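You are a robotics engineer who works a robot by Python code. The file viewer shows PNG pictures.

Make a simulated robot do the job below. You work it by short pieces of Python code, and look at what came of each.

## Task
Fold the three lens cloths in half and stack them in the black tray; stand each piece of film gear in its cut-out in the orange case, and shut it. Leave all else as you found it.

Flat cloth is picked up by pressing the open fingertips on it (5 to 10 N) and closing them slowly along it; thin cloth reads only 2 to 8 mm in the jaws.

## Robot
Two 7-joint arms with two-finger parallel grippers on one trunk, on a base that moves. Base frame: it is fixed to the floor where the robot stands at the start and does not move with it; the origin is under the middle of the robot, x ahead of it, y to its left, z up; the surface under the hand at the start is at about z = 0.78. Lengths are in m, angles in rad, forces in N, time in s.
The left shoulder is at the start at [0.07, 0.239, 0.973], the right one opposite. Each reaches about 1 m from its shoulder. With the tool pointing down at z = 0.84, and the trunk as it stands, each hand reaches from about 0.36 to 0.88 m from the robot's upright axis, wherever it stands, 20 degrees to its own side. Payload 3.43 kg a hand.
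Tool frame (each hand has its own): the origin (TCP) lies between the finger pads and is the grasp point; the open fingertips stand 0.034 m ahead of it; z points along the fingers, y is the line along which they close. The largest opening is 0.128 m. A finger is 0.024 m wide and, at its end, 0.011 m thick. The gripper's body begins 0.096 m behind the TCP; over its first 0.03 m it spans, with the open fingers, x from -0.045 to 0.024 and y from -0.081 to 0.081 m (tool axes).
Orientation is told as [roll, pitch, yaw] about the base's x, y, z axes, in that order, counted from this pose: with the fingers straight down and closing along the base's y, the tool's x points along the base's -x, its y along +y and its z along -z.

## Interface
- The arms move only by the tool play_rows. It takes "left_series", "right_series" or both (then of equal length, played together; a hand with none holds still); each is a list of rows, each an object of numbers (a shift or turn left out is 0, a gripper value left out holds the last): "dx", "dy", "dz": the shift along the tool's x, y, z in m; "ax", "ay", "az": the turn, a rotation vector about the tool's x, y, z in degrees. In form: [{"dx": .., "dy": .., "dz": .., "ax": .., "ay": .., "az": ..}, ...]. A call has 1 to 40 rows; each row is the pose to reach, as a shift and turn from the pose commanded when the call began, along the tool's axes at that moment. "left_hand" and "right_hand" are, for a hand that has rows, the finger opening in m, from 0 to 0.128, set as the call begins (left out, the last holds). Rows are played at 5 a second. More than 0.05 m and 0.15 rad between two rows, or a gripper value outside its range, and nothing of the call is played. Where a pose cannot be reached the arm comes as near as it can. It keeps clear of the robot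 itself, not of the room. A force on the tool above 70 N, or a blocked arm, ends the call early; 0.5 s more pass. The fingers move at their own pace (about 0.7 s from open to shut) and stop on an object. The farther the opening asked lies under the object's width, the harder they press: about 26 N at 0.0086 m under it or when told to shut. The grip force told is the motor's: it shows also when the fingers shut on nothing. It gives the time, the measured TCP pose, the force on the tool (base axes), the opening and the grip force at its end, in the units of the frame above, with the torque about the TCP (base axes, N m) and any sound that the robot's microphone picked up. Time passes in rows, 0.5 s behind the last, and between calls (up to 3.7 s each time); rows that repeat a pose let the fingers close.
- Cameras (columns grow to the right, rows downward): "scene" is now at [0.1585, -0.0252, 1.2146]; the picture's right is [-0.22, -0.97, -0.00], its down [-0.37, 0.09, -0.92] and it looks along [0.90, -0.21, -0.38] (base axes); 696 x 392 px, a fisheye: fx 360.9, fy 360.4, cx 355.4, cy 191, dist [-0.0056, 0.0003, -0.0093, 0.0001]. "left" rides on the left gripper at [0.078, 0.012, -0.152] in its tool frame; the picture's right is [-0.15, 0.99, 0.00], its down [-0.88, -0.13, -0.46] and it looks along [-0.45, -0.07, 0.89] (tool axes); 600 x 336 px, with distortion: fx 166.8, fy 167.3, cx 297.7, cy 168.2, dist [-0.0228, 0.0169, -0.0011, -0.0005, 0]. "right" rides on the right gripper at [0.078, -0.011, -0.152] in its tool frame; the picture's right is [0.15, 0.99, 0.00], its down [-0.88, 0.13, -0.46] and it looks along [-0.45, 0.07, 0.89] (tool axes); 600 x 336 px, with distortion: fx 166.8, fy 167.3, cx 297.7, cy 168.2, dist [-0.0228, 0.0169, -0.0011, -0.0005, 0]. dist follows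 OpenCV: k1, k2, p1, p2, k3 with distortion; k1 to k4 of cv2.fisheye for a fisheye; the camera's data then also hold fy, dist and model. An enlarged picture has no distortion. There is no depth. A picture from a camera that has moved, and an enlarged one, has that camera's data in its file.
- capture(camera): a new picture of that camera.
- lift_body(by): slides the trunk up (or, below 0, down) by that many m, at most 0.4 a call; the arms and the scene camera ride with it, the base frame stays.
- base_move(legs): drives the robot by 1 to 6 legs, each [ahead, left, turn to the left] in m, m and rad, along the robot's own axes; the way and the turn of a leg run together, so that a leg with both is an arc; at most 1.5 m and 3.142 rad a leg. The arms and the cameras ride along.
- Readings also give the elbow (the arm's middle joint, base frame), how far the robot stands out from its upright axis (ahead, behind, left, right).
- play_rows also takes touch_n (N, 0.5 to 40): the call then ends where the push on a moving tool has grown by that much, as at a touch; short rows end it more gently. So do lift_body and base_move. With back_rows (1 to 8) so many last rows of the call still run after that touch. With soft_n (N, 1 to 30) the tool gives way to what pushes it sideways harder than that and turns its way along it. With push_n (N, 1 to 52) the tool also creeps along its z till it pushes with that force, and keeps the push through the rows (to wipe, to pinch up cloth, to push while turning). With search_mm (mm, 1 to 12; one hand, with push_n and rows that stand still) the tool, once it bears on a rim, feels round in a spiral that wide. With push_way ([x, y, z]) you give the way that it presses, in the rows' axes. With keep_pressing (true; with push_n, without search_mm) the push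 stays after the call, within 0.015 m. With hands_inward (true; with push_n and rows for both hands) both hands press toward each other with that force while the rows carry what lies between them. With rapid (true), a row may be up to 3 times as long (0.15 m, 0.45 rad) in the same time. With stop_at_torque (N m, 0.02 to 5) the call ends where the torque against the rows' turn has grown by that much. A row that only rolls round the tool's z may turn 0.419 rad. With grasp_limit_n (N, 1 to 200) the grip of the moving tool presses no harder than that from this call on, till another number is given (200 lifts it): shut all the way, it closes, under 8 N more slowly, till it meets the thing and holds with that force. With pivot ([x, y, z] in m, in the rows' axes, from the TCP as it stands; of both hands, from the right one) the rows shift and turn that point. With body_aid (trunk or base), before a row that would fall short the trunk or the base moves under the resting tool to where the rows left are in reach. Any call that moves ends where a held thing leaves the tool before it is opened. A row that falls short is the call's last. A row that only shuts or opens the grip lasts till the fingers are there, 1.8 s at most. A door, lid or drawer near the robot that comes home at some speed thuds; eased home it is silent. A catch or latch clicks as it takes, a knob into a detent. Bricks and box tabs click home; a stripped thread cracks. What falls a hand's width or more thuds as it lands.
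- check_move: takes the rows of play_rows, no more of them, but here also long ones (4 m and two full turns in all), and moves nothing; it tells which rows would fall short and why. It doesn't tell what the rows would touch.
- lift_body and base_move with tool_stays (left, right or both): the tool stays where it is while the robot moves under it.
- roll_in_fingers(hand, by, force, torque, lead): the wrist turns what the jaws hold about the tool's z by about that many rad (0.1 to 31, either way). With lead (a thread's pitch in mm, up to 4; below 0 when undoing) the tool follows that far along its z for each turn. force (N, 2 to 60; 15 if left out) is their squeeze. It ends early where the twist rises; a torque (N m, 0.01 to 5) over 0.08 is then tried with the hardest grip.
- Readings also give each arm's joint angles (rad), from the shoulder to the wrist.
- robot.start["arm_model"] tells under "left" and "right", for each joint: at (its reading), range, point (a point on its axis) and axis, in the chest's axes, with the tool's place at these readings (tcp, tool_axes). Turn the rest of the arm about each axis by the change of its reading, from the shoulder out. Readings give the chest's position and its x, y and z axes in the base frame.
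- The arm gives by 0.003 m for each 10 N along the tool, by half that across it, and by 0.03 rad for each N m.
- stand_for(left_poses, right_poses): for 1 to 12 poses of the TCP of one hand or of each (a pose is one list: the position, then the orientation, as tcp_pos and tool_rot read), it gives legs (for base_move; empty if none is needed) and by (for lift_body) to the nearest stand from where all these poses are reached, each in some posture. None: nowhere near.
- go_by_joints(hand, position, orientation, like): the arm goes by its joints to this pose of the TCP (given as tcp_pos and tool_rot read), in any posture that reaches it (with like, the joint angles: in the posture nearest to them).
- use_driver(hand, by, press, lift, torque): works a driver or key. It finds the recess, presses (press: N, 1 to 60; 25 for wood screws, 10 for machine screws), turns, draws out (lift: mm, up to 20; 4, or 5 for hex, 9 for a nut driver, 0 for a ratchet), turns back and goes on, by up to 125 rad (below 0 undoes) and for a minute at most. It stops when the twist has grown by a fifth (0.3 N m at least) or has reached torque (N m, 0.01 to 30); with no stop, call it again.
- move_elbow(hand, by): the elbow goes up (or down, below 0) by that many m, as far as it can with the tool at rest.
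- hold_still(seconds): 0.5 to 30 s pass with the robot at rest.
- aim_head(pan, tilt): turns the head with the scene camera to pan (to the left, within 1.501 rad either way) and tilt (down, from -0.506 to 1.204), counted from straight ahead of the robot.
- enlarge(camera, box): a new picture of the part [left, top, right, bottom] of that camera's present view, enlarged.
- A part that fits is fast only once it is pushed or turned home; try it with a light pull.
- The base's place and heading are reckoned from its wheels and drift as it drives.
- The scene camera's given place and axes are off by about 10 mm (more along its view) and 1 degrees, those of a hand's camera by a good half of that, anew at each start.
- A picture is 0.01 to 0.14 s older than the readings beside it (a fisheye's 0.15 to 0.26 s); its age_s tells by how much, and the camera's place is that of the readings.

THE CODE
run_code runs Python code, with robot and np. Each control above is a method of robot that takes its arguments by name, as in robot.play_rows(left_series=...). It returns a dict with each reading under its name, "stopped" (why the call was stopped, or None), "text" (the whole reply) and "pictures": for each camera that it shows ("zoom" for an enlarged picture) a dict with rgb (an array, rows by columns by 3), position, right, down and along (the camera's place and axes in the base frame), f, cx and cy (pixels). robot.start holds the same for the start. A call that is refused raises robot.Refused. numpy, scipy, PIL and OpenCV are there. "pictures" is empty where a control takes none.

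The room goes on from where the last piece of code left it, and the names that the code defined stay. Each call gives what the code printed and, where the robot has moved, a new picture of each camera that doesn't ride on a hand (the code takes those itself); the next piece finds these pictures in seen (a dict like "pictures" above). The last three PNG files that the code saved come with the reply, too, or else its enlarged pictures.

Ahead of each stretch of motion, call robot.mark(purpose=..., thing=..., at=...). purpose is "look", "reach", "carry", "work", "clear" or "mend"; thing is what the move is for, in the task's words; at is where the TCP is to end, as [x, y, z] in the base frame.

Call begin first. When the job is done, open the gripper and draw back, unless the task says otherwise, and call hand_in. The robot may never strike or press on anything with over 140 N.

Request:
begin()

```text
The code runs in /workdir/runs/start0.
clock: 0.0
left_tcp_pos: [0.5803, 0.0555, 1.1037]
left_tool_rot: [0.0, 0.003, 0.0]
left_wrist_force: [0.0, 0.0, 0.0]
left_torque: [0.0, 0.0, 0.0]
left_width: 0.128
left_gripper_force: 0.0
left_joint angles: [2.388, 0.246, -1.913, 1.292, 2.351, -1.705, 0.958]
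left_elbow: [0.367, 0.314, 1.274]
right_tcp_pos: [0.5078, -0.325, 1.0386]
right_tool_rot: [0.002, 0.002, 0.0]
right_wrist_force: [0.0, 0.0, 0.0]
right_torque: [0.0, 0.0, 0.0]
right_width: 0.128
right_gripper_force: 0.0
right_joint angles: [2.546, 0.852, -2.107, 1.782, -0.941, 1.698, -2.34]
right_elbow: [0.254, -0.543, 1.214]
trunk travel left (down, up): [-0.453, 0.487]
robot x, y, heading: [-0.0012, 0.0002, -0.004]
stands out: [0.64, 0.3, 0.4, 0.63]
chest position: [0.0036, -0.0011, 0.9723]
chest axes: [[1.0, 0.0, -0.0037], [0.0, 1.0, 0.0011], [0.0037, -0.0011, 1.0]]
head pan, tilt: [-0.225, 0.387]
at 0 s; pictures: scene
```

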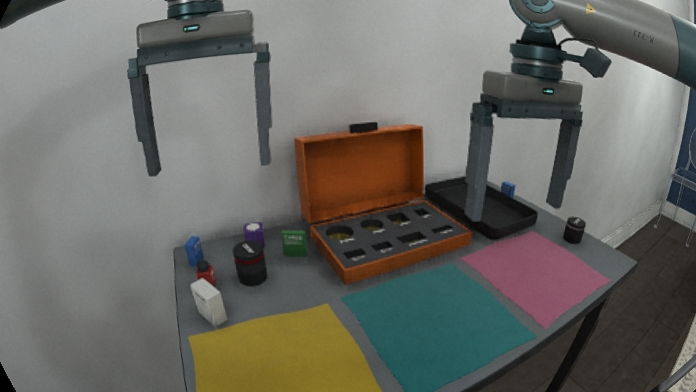

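```python
import numpy as np, json
from PIL import Image
print(robot.start.keys())
print({k:v for k,v in robot.start.items() if k not in('pictures','text')})
p=robot.start['pictures']['scene']
print({k:v for k,v in p.items() if k!='rgb'})
def save(p,name): Image.fromarray(np.asarray(p['rgb']).astype(np.uint8)).save(name)
r=robot.capture(camera='left'); print(r.keys()); L0=r['pictures']['left']; save(L0,'l.png')
r=robot.capture(camera='right'); R0=r['pictures']['right']; save(R0,'r.png')
r=robot.enlarge(camera='scene',box=[160,190,340,340]); print(r['text']); Z=r['pictures']['zoom']; save(Z,'z.png');print({k:v for k,v in Z.items() if k!='rgb'},Z['rgb'].shape)
```

```text
dict_keys(['stopped', 'text', 'clock', 'left_tcp_pos', 'left_tool_rot', 'left_wrist_force', 'left_torque', 'left_width', 'left_gripper_force', 'left_joint angles', 'left_elbow', 'right_tcp_pos', 'right_tool_rot', 'right_wrist_force', 'right_torque', 'right_width', 'right_gripper_force', 'right_joint angles', 'right_elbow', 'trunk travel left (down, up)', 'robot x, y, heading', 'stands out', 'chest position', 'chest axes', 'head pan, tilt', 'pictures', 'arm_model'])
{'stopped': None, 'clock': 0.0, 'left_tcp_pos': [0.5803, 0.0555, 1.1037], 'left_tool_rot': [0.0, 0.003, 0.0], 'left_wrist_force': [0.0, 0.0, 0.0], 'left_torque': [0.0, 0.0, 0.0], 'left_width': 0.128, 'left_gripper_force': 0.0, 'left_joint angles': [2.388, 0.246, -1.913, 1.292, 2.351, -1.705, 0.958], 'left_elbow': [0.367, 0.314, 1.274], 'right_tcp_pos': [0.5078, -0.325, 1.0386], 'right_tool_rot': [0.002, 0.002, 0.0], 'right_wrist_force': [0.0, 0.0, 0.0], 'right_torque': [0.0, 0.0, 0.0], 'right_width': 0.128, 'right_gripper_force': 0.0, 'right_joint angles': [2.546, 0.852, -2.107, 1.782, -0.941, 1.698, -2.34], 'right_elbow': [0.254, -0.543, 1.214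], 'trunk travel left (down, up)': [-0.453, 0.487], 'robot x, y, heading': [-0.0012, 0.0002, -0.004], 'stands out': [0.64, 0.3, 0.4, 0.63], 'chest position': [0.0036, -0.0011, 0.9723], 'chest axes': [[1.0, 0.0, -0.0037], [0.0, 1.0, 0.0011], [0.0037, -0.0011, 1.0]], 'head pan, tilt': [-0.225, 0.387], 'arm_model': {'left': {'at': [2.38848, 0.24644, -1.91306, 1.29154, 2.35166, -1.70519, 0.95801], 'range': [[-1.15192, 2.96706], [-0.40143, 2.56563], [-2.56563, 2.56563], [0.03491, 2.51327], [-2.86234, 2.86234], [-2.00713, 2.00713], [-3.00197, 3.00197]], 'point': [[0.0664, 0.1644, 0.0004], [0.0664, 0.2405, 0.0003], [0.1513, 0.272, 0.0915], [0.3626, 0.3156, 0.3024], [0.441, 0.2442, 0.3401], [0.5712, 0.0586, 0.3718], [0.5714, 0.0585, 0.3168]], 'axis': [[0.0, -1.0, 0.0011], [-0.732, 0.0008, 0.6813], [-0.6607, -0.2448, -0.7096], [0.6338, 0.3247, -0.7021], [-0.5688, 0.8107, -0.1386], [-0.8184, -0.5746, -0.002], [-0.0042, 0.0026, 1.0]], 'slides': [False, False, False, False, False, False, False], 'tcp': [0.5722, 0.058, 0.1358], 'tool_axes': [[-1.0, 0.0008, -0.0042], [0.0008, 1.0, -0.0026], [0.0042, -0.0026, -1.0]]}, 'right': {'at': [2.54609, 0.8519, -2.10609, 1.7825, -0.94108, 1.6989, -2.34049], 'range': [[-1.15192, 2.96706], [-0.40143, 2.56563], [-2.56563, 2.56563], [0.03491, 2.51327], [-2.86234, 2.86234], [-2.00713, 2.00713], [-3.00197, 3.00197]], 'point': [[0.0664, -0.1622, 0.0008], [0.0664, -0.2383, 0.0009], [0.1136, -0.335, 0.0712], [0.2494, -0.542, 0.2436], [0.3408, -0.4854, 0.277], [0.4987, -0.3224, 0.3071], [0.499, -0.3224, 0.2521]], 'axis': [[0.0, -1.0, 0.0011], [0.83, -0.0006, -0.5578], [0.3674, -0.7519, 0.5474], [-0.4998, 0.3368, 0.798], [0.6897, 0.7121, 0.1315], [-0.7178, 0.6962, -0.0054], [0.0065, -0.0011, -1.0]], 'slides': [False, False, False, False, False, False, False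], 'tcp': [0.5002, -0.3227, 0.0711], 'tool_axes': [[-1.0, 0.0005, -0.0065], [0.0005, 1.0, -0.0011], [0.0065, -0.0011, -1.0]]}}}
{'position': array([ 0.1585, -0.0252,  1.2146]), 'right': array([-2.231e-01, -9.748e-01, -3.000e-04]), 'down': array([-0.3713,  0.0852, -0.9246]), 'along': array([ 0.9013, -0.2062, -0.381 ]), 'f': 360.9, 'cx': 355.4, 'cy': 191.0, 'fy': 360.4, 'dist': array([-0.0056,  0.0003, -0.0093,  0.0001]), 'model': 'fisheye', 'age_s': 0.254}
dict_keys(['stopped', 'text', 'taken', 'pictures'])
3.19 times; it has an f, cx and cy of its own
{'position': array([ 0.1585, -0.0252,  1.2146]), 'right': array([-2.231e-01, -9.748e-01, -3.000e-04]), 'down': array([-0.3713,  0.0852, -0.9246]), 'along': array([ 0.9013, -0.2062, -0.381 ]), 'f': 1151.4, 'cx': 745.2, 'cy': 65.2, 'age_s': 0.254} (696, 696, 3)
at 0 s; pictures: l.png, r.png, z.png
```

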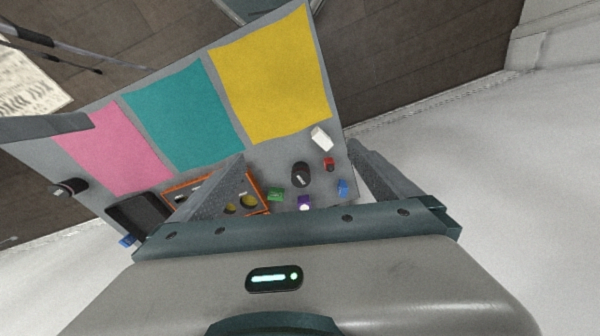

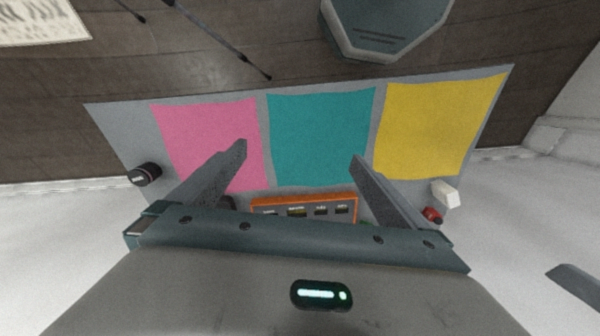

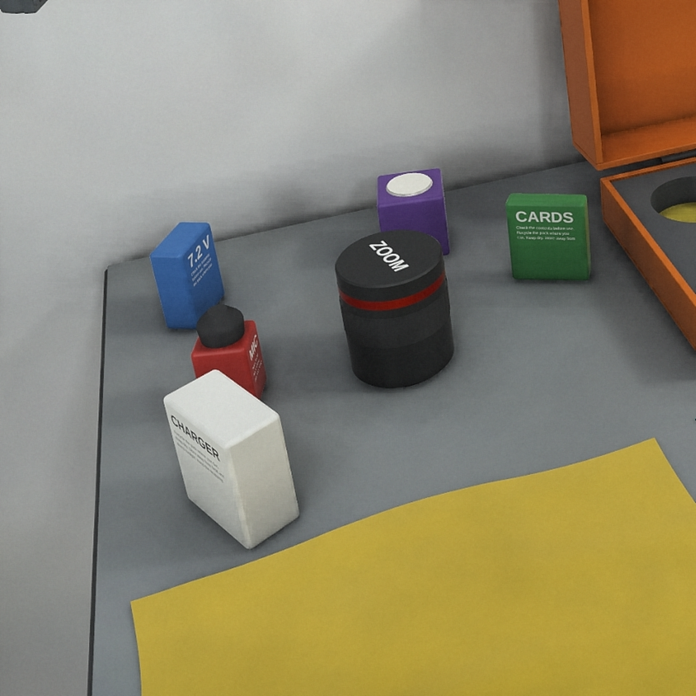

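```python
def zoom(cam,box,name):
    r=robot.enlarge(camera=cam,box=box); Z=r['pictures']['zoom']; save(Z,name); return Z
Zl=Z
Zc=zoom('scene',[300,170,480,290],'z1.png')
Zr=zoom('scene',[420,150,640,290],'z2.png')
Zlid=zoom('scene',[280,105,450,235],'z3.png')
```

```text
at 0 s; pictures: z1.png, z2.png, z3.png
```

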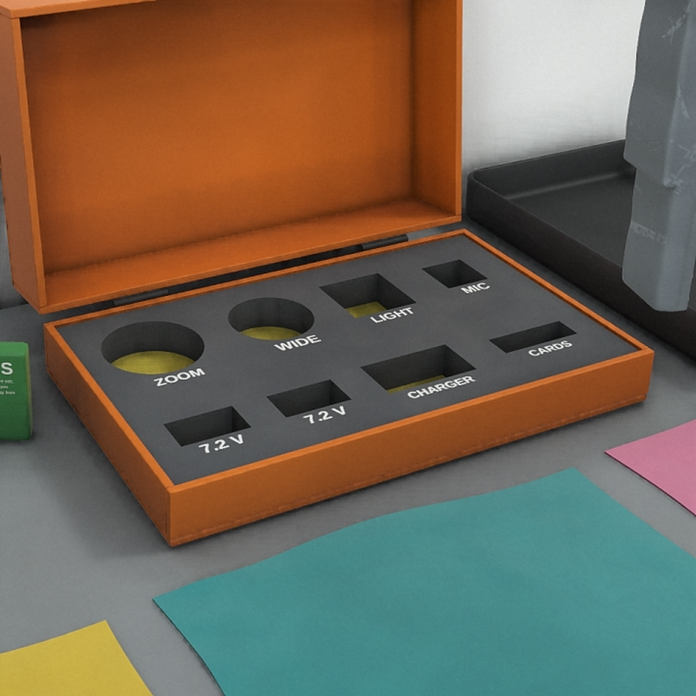

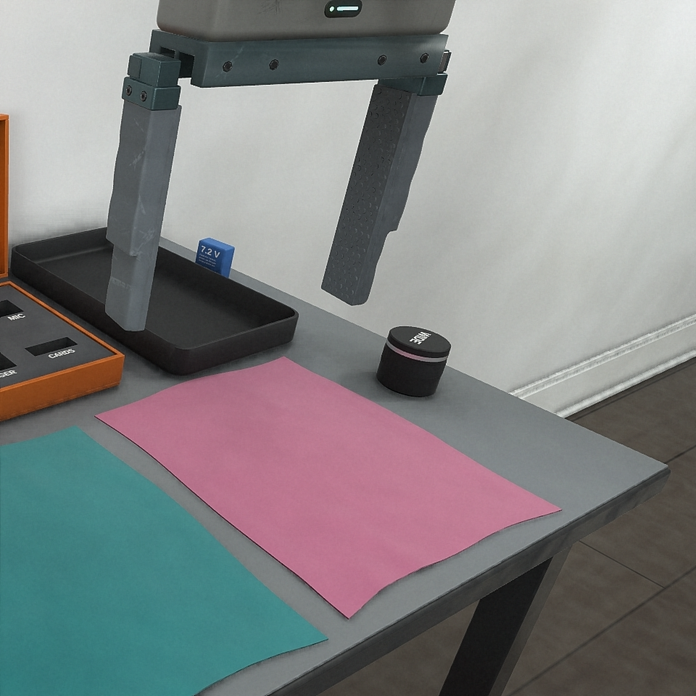

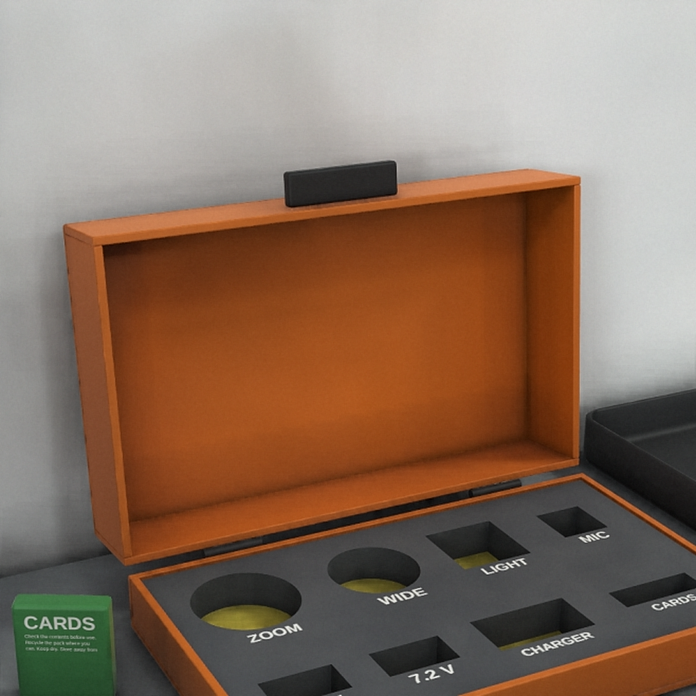

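```python
import cv2
from scipy.spatial.transform import Rotation as Rot
from scipy.optimize import least_squares
def camR(p):
    M=np.array([p['right'],p['down'],p['along']],float)
    U,_,Vt=np.linalg.svd(M); return U@Vt
def proj(p,P):
    P=np.asarray(P,float); sh=P.shape[:-1]
    c=(P.reshape(-1,3)-np.asarray(p['position']))@camR(p).T
    fx=p['f'];fy=p.get('fy',fx); d=p.get('dist')
    if p.get('model')=='fisheye':
        r=np.hypot(c[:,0],c[:,1]); th=np.arctan2(r,c[:,2])
        thd=th*(1+d[0]*th**2+d[1]*th**4+d[2]*th**6+d[3]*th**8)
        x=c[:,0]/np.maximum(r,1e-9)*thd;y=c[:,1]/np.maximum(r,1e-9)*thd
    else:
        z=np.where(c[:,2]>1e-3,c[:,2],1e-3)
        x=c[:,0]/z;y=c[:,1]/z
        if d is not None:
            r2=x*x+y*y; k=1+d[0]*r2+d[1]*r2**2+d[4]*r2**3
            x,y=x*k+2*d[2]*x*y+d[3]*(r2+2*x*x), y*k+d[2]*(r2+2*y*y)+2*d[3]*x*y
    return np.stack([fx*x+p['cx'],fy*y+p['cy']],-1).reshape(sh+(2,))
def ray(p,uv):
    uv=np.asarray(uv,float).reshape(-1,2)
    fx=p['f'];fy=p.get('fy',fx); d=p.get('dist')
    x=(uv[:,0]-p['cx'])/fx;y=(uv[:,1]-p['cy'])/fy
    if p.get('model')=='fisheye':
        thd=np.hypot(x,y);th=thd.copy()
        for i in range(30): th=thd/(1+d[0]*th**2+d[1]*th**4+d[2]*th**6+d[3]*th**8)
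        s=np.sin(th)/np.maximum(thd,1e-9); c=np.stack([x*s,y*s,np.cos(th)],-1)
    else:
        if d is not None:
            K=np.array([[fx,0,p['cx']],[0,fy,p['cy']],[0,0,1]])
            q=cv2.undistortPointsIter(uv.reshape(-1,1,2),K,np.array(d,float),None,None,(3,100,1e-9)).reshape(-1,2);x,y=q[:,0],q[:,1]
        c=np.stack([x,y,np.ones_like(x)],-1);c/=np.linalg.norm(c,axis=1)[:,None]
    return c@camR(p)
def onz(p,uv,z):
    d=ray(p,uv);o=np.asarray(p['position']);t=(z-o[2])/d[:,2]
    return o+d*t[:,None]
def tri(obs):
    A=np.zeros((3,3));b=np.zeros(3)
    for p,uv in obs:
        d=ray(p,uv)[0];M=np.eye(3)-np.outer(d,d);A+=M;b+=M@np.asarray(p['position'])
    X=np.linalg.solve(A,b)
    return X,[np.round(proj(p,X)-np.array(uv),1) for p,uv in obs]
def ortho(p,z,xr,yr,res=0.001,grid=0.05,name=None):
    xs=np.arange(xr[1],xr[0],-res);ys=np.arange(yr[1],yr[0],-res)
    X,Y=np.meshgrid(xs,ys,indexing='ij')
    uv=proj(p,np.stack([X,Y,np.full_like(X,z)],-1)).astype(np.float32)
    im=cv2.remap(np.ascontiguousarray(p['rgb']).astype(np.uint8),uv[...,0],uv[...,1],cv2.INTER_CUBIC)
    if grid:
        ov=im.copy()
        for x in np.arange(np.ceil(xr[0]/grid)*grid,xr[1],grid):
            i=int(round((xr[1]-x)/res));cv2.line(ov,(0,i),(im.shape[1],i),(255,255,255),1);cv2.putText(im,'%.2f'%x,(2,i-2),0,0.4,(255,255,0),1);cv2.putText(ov,'%.2f'%x,(2,i-2),0,0.4,(255,255,0),1)
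        for y in np.arange(np.ceil(yr[0]/grid)*grid,yr[1],grid):
            j=int(round((yr[1]-y)/res));cv2.line(ov,(j,0),(j,im.shape[0]),(255,255,255),1);cv2.putText(im,'%.2f'%y,(j+2,12),0,0.35,(255,255,0),1);cv2.putText(ov,'%.2f'%y,(j+2,12),0,0.35,(255,255,0),1)
        im=cv2.addWeighted(im,0.75,ov,0.25,0)
    if name: Image.fromarray(im).save(name)
    return im
S0=robot.start['pictures']['scene']
print({k:v for k,v in R0.items() if k!='rgb'})
for p,n in((S0,'o1.png'),(L0,'o2.png'),(R0,'o3.png')): ortho(p,0.78,(0.3,1.05),(-0.9,0.3),name=n)
```

```text
{'position': array([ 0.4303, -0.3372,  1.1902]), 'right': array([-0.1477,  0.989 , -0.    ]), 'down': array([0.8808, 0.1316, 0.4549]), 'along': array([ 0.4499,  0.0672, -0.8905]), 'f': 166.8, 'cx': 297.7, 'cy': 168.2, 'fy': 167.3, 'dist': array([-0.0228,  0.0169, -0.0011, -0.0005,  0.    ]), 'model': 'radial', 'age_s': 0.031}
at 0 s; pictures: o1.png, o2.png, o3.png
```

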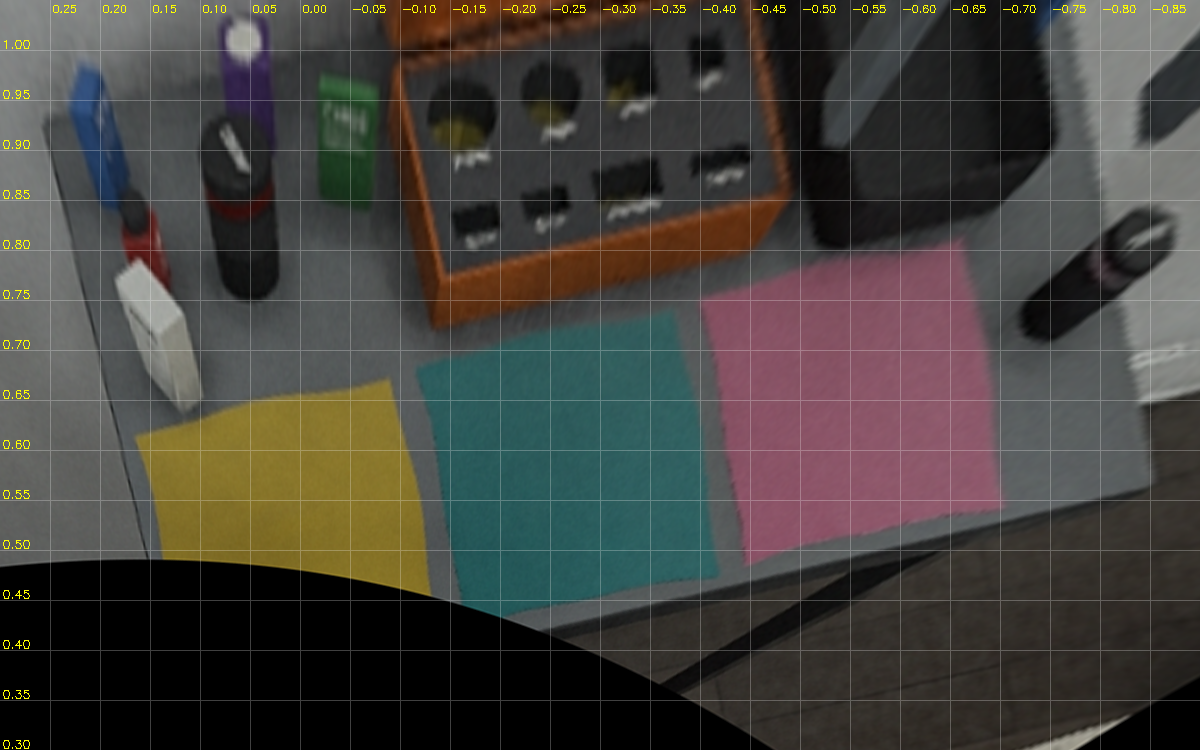

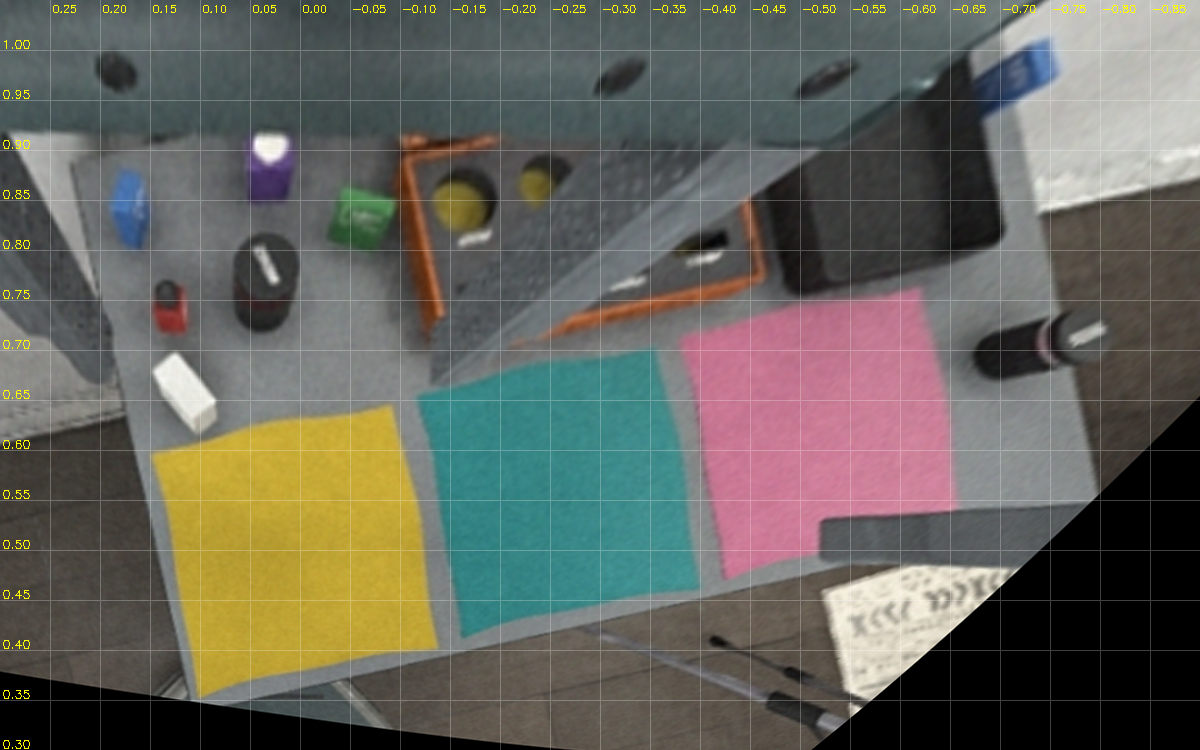

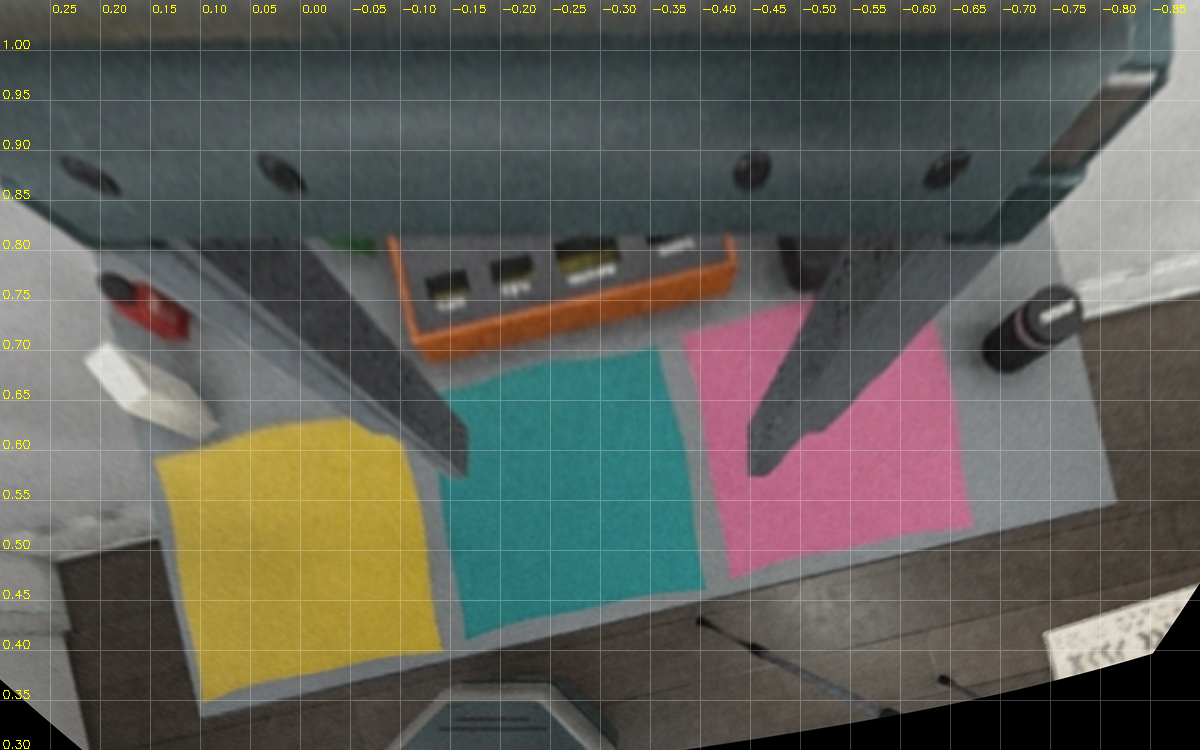

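```python
A=zoom('right',[0,0,300,168],'z1.png')
B=zoom('right',[280,0,580,168],'z2.png')
C=zoom('left',[0,0,300,168],'z3.png')
print(A['rgb'].shape)
```

```text
(332, 600, 3)
at 0 s; pictures: z1.png, z2.png, z3.png
```

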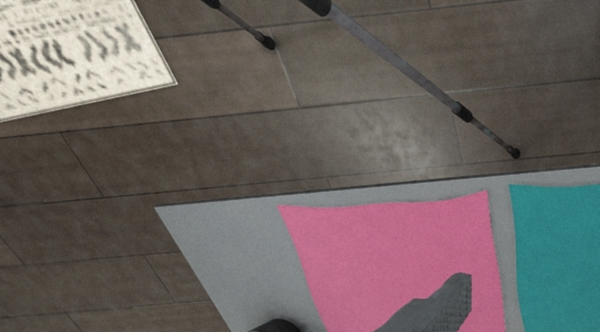

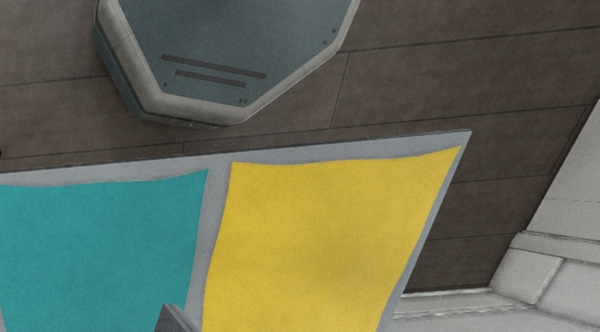

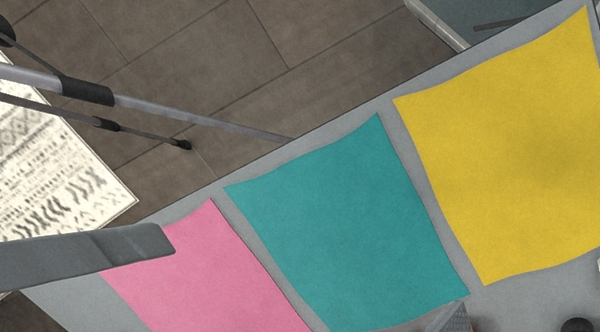

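```python
robot.mark(purpose='look',thing='tripod beside the table',at=robot.start['right_tcp_pos'])
r=robot.aim_head(pan=-1.25,tilt=0.45); print(r['text'])
S1=r['pictures'].get('scene'); 
```

```text
clock: 1.7
left_tcp_pos: [0.5808, 0.0555, 1.1038]
left_tool_rot: [0.0, 0.003, 0.0]
left_wrist_force: [-0.1, -0.1, 0.0]
left_torque: [0.03, -0.03, 0.0]
left_width: 0.128
left_gripper_force: 0.1
left_joint angles: [2.388, 0.244, -1.913, 1.288, 2.351, -1.707, 0.956]
left_elbow: [0.368, 0.314, 1.274]
right_tcp_pos: [0.5082, -0.3248, 1.0384]
right_tool_rot: [0.002, 0.002, 0.0]
right_wrist_force: [0.1, -0.3, 0.1]
right_torque: [0.05, 0.02, 0.0]
right_width: 0.128
right_gripper_force: 0.0
right_joint angles: [2.545, 0.852, -2.107, 1.78, -0.941, 1.698, -2.34]
right_elbow: [0.254, -0.543, 1.214]
trunk travel left (down, up): [-0.453, 0.487]
robot x, y, heading: [-0.0012, 0.0002, -0.004]
stands out: [0.64, 0.3, 0.4, 0.63]
chest position: [0.0036, -0.0011, 0.9723]
chest axes: [[1.0, 0.0, -0.0037], [0.0, 1.0, 0.0011], [0.0037, -0.0011, 1.0]]
head pan, tilt: [-1.25, 0.45]
at 2 s; pictures: scene
```

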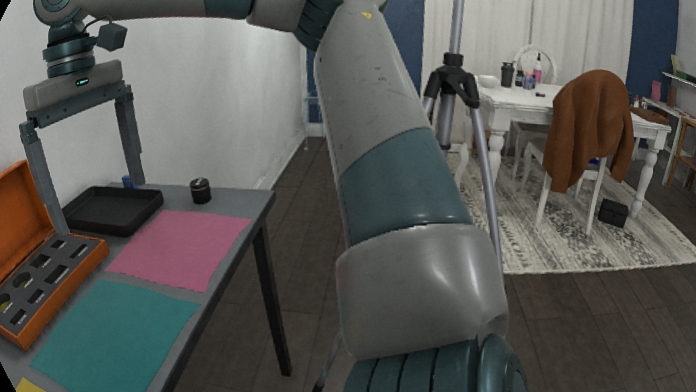

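```python
S1=seen['scene']
print({k:v for k,v in S1.items() if k!='rgb'})
f1=onz(A,[516,153],0.01)[0]; f2=onz(A,[270,44],0.01)[0]
print(f1,f2, onz(S1,[317,387],0.01), onz(C,[187,146],0.01), onz(S1,[287,374],0.0))
# leg 1 line: from planes in A and C
def plane(p,a,b):
    d=ray(p,[a,b]);n=np.cross(d[0],d[1]);return n/np.linalg.norm(n),np.asarray(p['position'])
n1,o1=plane(A,[516,153],[315,3]); n2,o2=plane(C,[290,140],[5,75])
d=np.cross(n1,n2);d/=np.linalg.norm(d);d*=np.sign(d[2]);print('leg dir',d)
hr=ray(S1,[452,72])[0];print(hr)
for t in (0.7,0.8,0.9,1.0): 
    P=S1['position']+hr*t; print(P, (P-o1)@n1,(P-o2)@n2)
Zt=zoom('scene',[380,0,580,200],'z1.png')
Z1r=zoom('scene',[40,150,290,310],'z2.png')
ortho(S1,0.78,(0.3,1.15),(-0.9,0.3),name='o1.png');
```

```text
{'position': array([ 0.0877, -0.1015,  1.208 ]), 'right': array([-0.9491, -0.3151,  0.0031]), 'down': array([-0.1404,  0.414 , -0.8994]), 'along': array([ 0.2821, -0.854 , -0.4371]), 'f': 360.9, 'cx': 355.4, 'cy': 191.0, 'fy': 360.4, 'dist': array([-0.0056,  0.0003, -0.0093,  0.0001]), 'model': 'fisheye', 'age_s': 0.24}
[ 0.42736987 -0.51544672  0.01      ] [ 0.26141399 -1.21271352  0.01      ] [[ 0.46432589 -0.78797411  0.01      ]] [[ 0.26385876 -1.18945066  0.01      ]] [[ 0.60216788 -0.80799634  0.        ]]
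leg dir [-0.20340124 -0.27712345  0.93905832]
[ 0.0552711  -0.9925099  -0.10894584]
[ 0.12638977 -0.79625693  1.13173792] 0.07405534376266168 0.06390551700184245
[ 0.13191688 -0.89550792  1.12084333] 0.026145633084396644 0.0253717613788246
[ 0.13744399 -0.99475891  1.10994875] -0.021764077593868374 -0.013161994244193202
[ 0.1429711  -1.0940099   1.09905416] -0.0696737882721334 -0.051695749867210934
at 2 s; pictures: z1.png, z2.png, o1.png
```

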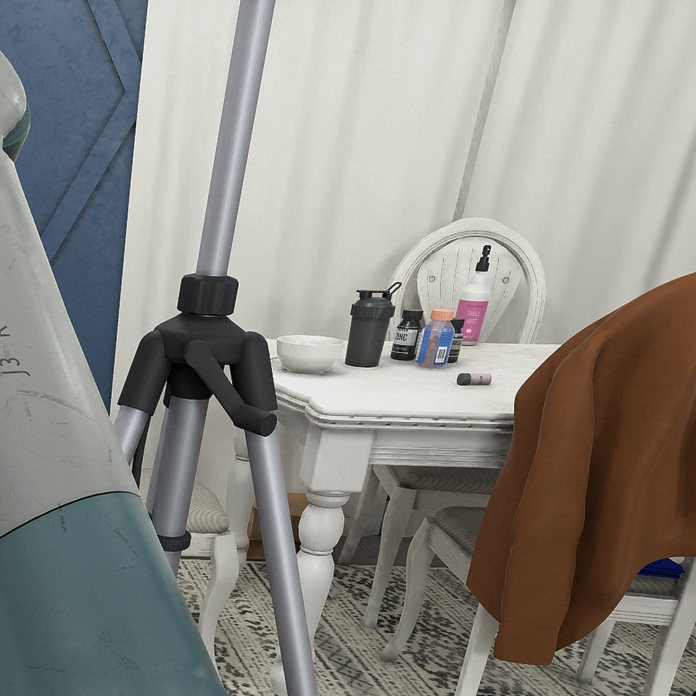

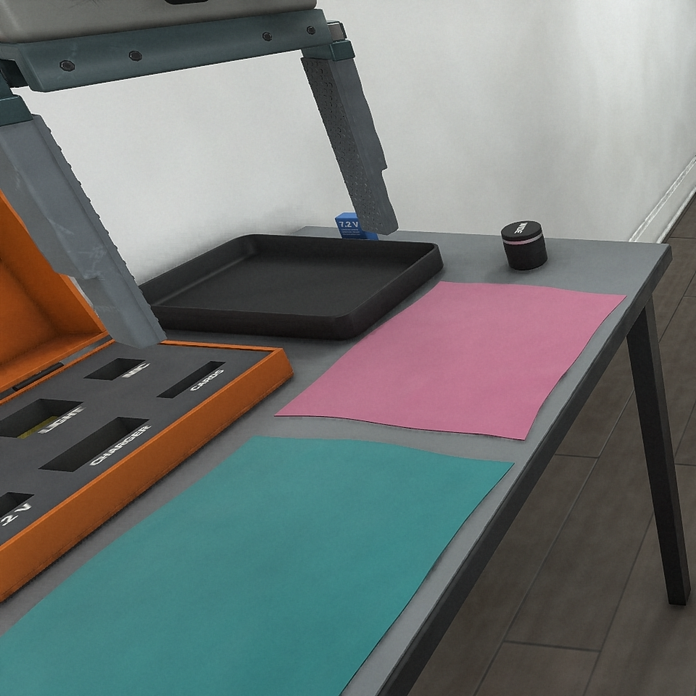

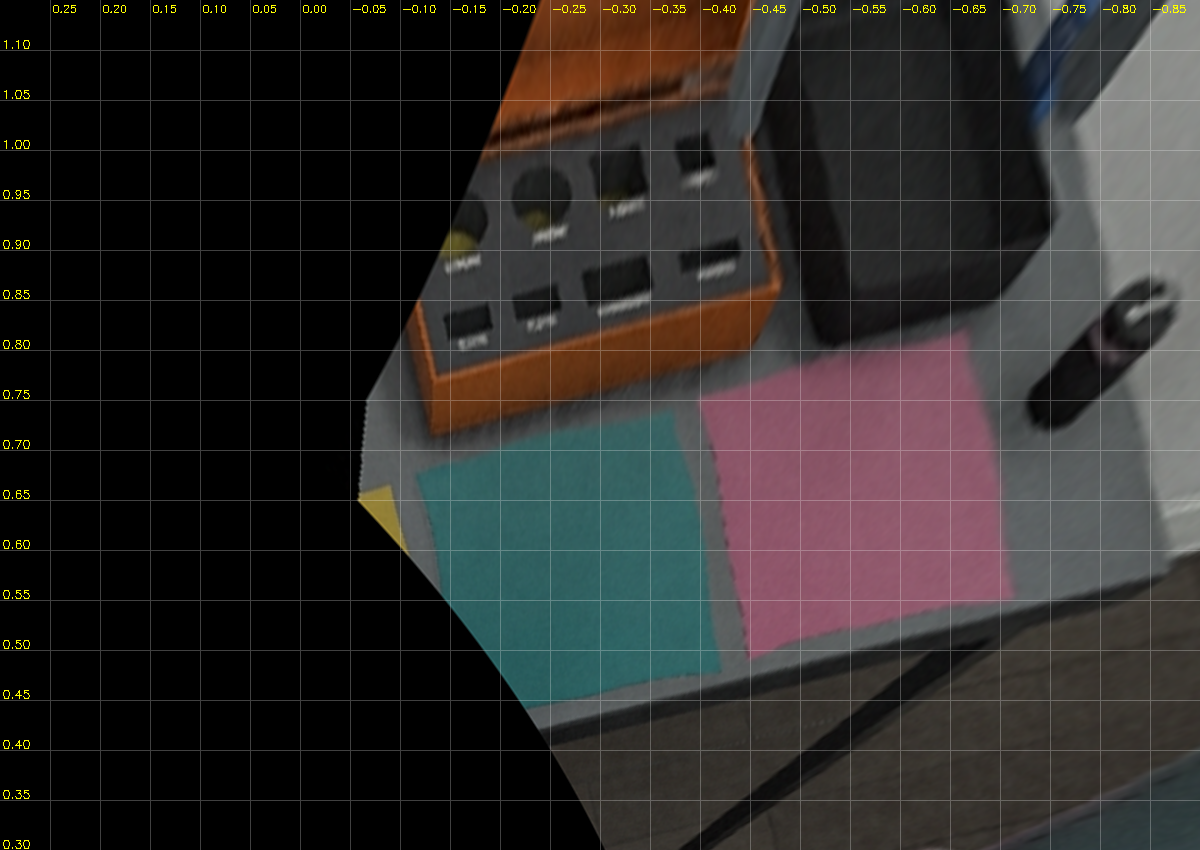

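```python
robot.mark(purpose='look',thing='lens cloths',at=robot.start['right_tcp_pos'])
r=robot.aim_head(pan=-0.35,tilt=1.02); print(r['text'][-300:])
S2=robot.capture(camera='scene')['pictures']['scene']
print({k:v for k,v in S2.items() if k!='rgb'})
ortho(S2,0.78,(0.1,0.9),(-0.9,0.3),name='o1.png');
ortho(S2,0.0,(-0.1,0.9),(-0.9,0.5),res=0.0015,grid=0.1,name='o2.png');
```

```text
.254, -0.543, 1.214]
trunk travel left (down, up): [-0.453, 0.487]
robot x, y, heading: [-0.0012, 0.0002, -0.004]
stands out: [0.64, 0.3, 0.4, 0.63]
chest position: [0.0036, -0.0011, 0.9723]
chest axes: [[1.0, 0.0, -0.0037], [0.0, 1.0, 0.0011], [0.0037, -0.0011, 1.0]]
head pan, tilt: [-0.351, 1.018]
{'position': array([ 0.126 , -0.0276,  1.1549]), 'right': array([-3.44e-01, -9.39e-01,  2.00e-04]), 'down': array([-0.8011,  0.2934, -0.5217]), 'along': array([ 0.4898, -0.1796, -0.8531]), 'f': 360.9, 'cx': 355.4, 'cy': 191.0, 'fy': 360.4, 'dist': array([-0.0056,  0.0003, -0.0093,  0.0001]), 'model': 'fisheye', 'age_s': 0.246}
at 3 s; pictures: scene, o1.png, o2.png
```

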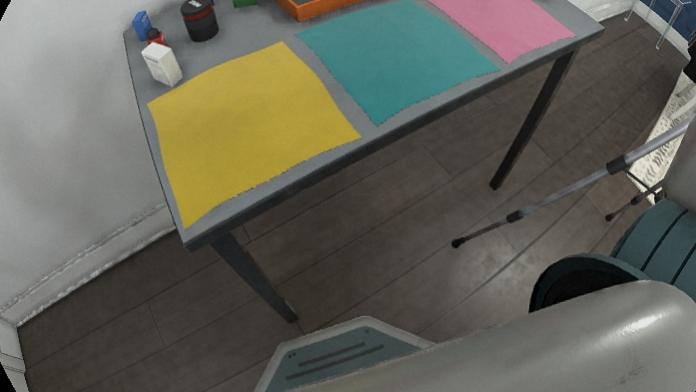

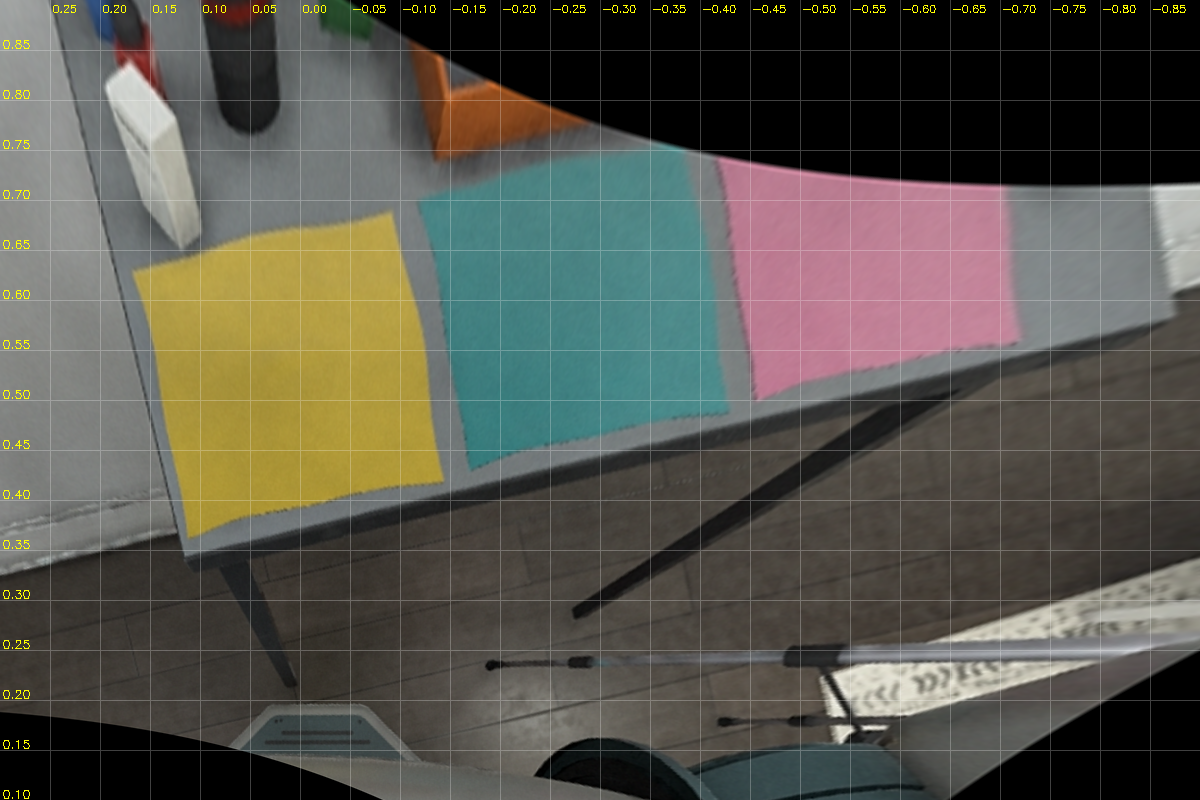

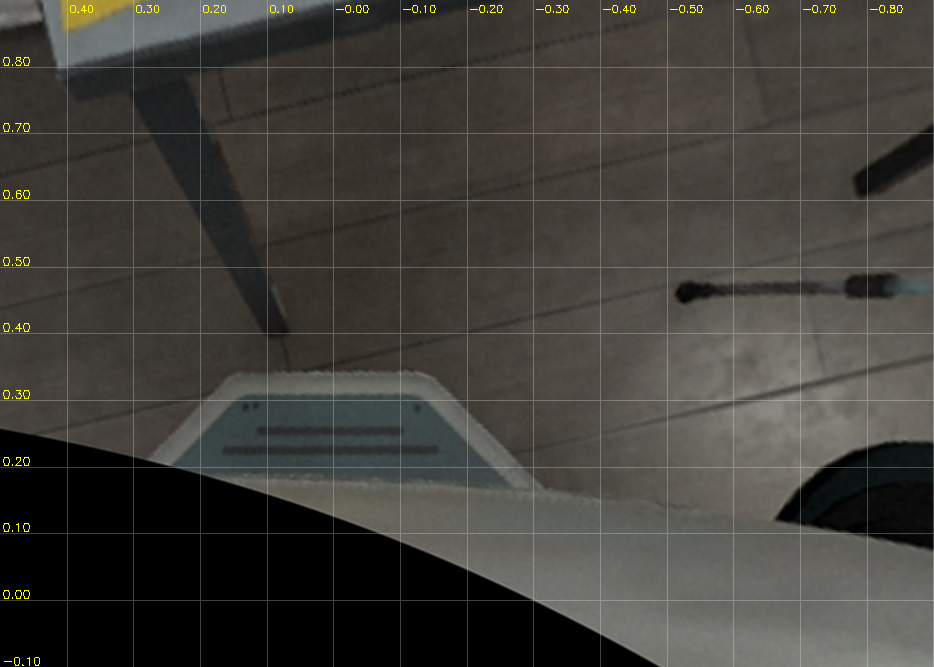

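```python
def hires(cam,box,k=3):
    W,H=(696,392) if cam=='scene' else (600,336)
    tw=W/k; th=tw if cam=='scene' else H/k
    out=[]
    nx=max(1,int(np.ceil((box[2]-box[0])/(tw*0.8))));ny=max(1,int(np.ceil((box[3]-box[1])/(th*0.8))))
    for cx in np.linspace(box[0],box[2],2*nx+1)[1::2]:
        for cy in np.linspace(box[1],box[3],2*ny+1)[1::2]:
            l=int(np.clip(cx-tw/2,0,W-tw));t=int(np.clip(cy-th/2,0,H-th))
            out.append(robot.enlarge(camera=cam,box=[l,t,int(l+tw),int(t+th)])['pictures']['zoom'])
    return out
def mosaic(ps,P):
    im=np.zeros(P.shape[:2]+(3,),np.uint8);best=np.full(P.shape[:2],-1.0)
    for p in ps:
        uv=proj(p,P).astype(np.float32);h,w=p['rgb'].shape[:2]
        m=np.minimum(np.minimum(uv[...,0],w-1-uv[...,0]),np.minimum(uv[...,1],h-1-uv[...,1]))
        m=np.where(m>1,m,-2)
        t=cv2.remap(np.ascontiguousarray(p['rgb']).astype(np.uint8),uv[...,0],uv[...,1],cv2.INTER_CUBIC)
        s=m>best;im[s]=t[s];best[s]=m[s]
    return im
import time
t=time.time()
HL0=hires('left',[0,0,380,260],3);HR0=hires('right',[70,50,530,240],3);HS2=hires('scene',[110,0,620,260],3)
print(len(HL0),len(HR0),len(HS2),time.time()-t)
TH=np.radians(13.0)
def T2B(u,v,z=0.78): 
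    u,v,z=np.broadcast_arrays(u,v,z); return np.stack([u*np.cos(TH)-v*np.sin(TH),u*np.sin(TH)+v*np.cos(TH),z],-1).astype(float)
def B2T(P):
    P=np.asarray(P,float);return np.stack([P[...,0]*np.cos(TH)+P[...,1]*np.sin(TH),-P[...,0]*np.sin(TH)+P[...,1]*np.cos(TH),P[...,2]],-1)
def orthoT(ps,z,ur,vr,res=0.001,grid=0.05,name=None,alpha=0.2):
    if isinstance(ps,dict): ps=[ps]
    us=ur[1]-res*np.arange(int(round((ur[1]-ur[0])/res)));vs=vr[1]-res*np.arange(int(round((vr[1]-vr[0])/res)))
    U,V=np.meshgrid(us,vs,indexing='ij'); im=mosaic(ps,T2B(U,V,z)); raw=im.copy()
    if grid:
        ov=im.copy();tx=[]
        for x in np.arange(np.ceil(ur[0]/grid-1e-6)*grid,ur[1],grid):
            i=int(round((ur[1]-x)/res));cv2.line(ov,(0,i),(im.shape[1],i),(255,255,255),1);tx.append(('%.2f'%x,(2,i-2)))
        for y in np.arange(np.ceil(vr[0]/grid-1e-6)*grid,vr[1],grid):
            j=int(round((vr[1]-y)/res));cv2.line(ov,(j,0),(j,im.shape[0]),(255,255,255),1);tx.append(('%.2f'%y,(j+2,12)))
        im=cv2.addWeighted(im,1-alpha,ov,alpha,0)
        for s,q in tx: cv2.putText(im,s,q,0,0.35,(255,255,0),1)
    if name: Image.fromarray(im).save(name)
    return raw
OL=orthoT(HL0,0.78,(0.3,1.0),(-1.0,0.1),name='o1.png');OR=orthoT(HR0,0.78,(0.3,1.0),(-1.0,0.1),name='o2.png');OS=orthoT(HS2,0.78,(0.3,1.0),(-1.0,0.1),name='o3.png')
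```

```text
9 9 6 10.47671365737915
at 3 s; pictures: o1.png, o2.png, o3.png
```

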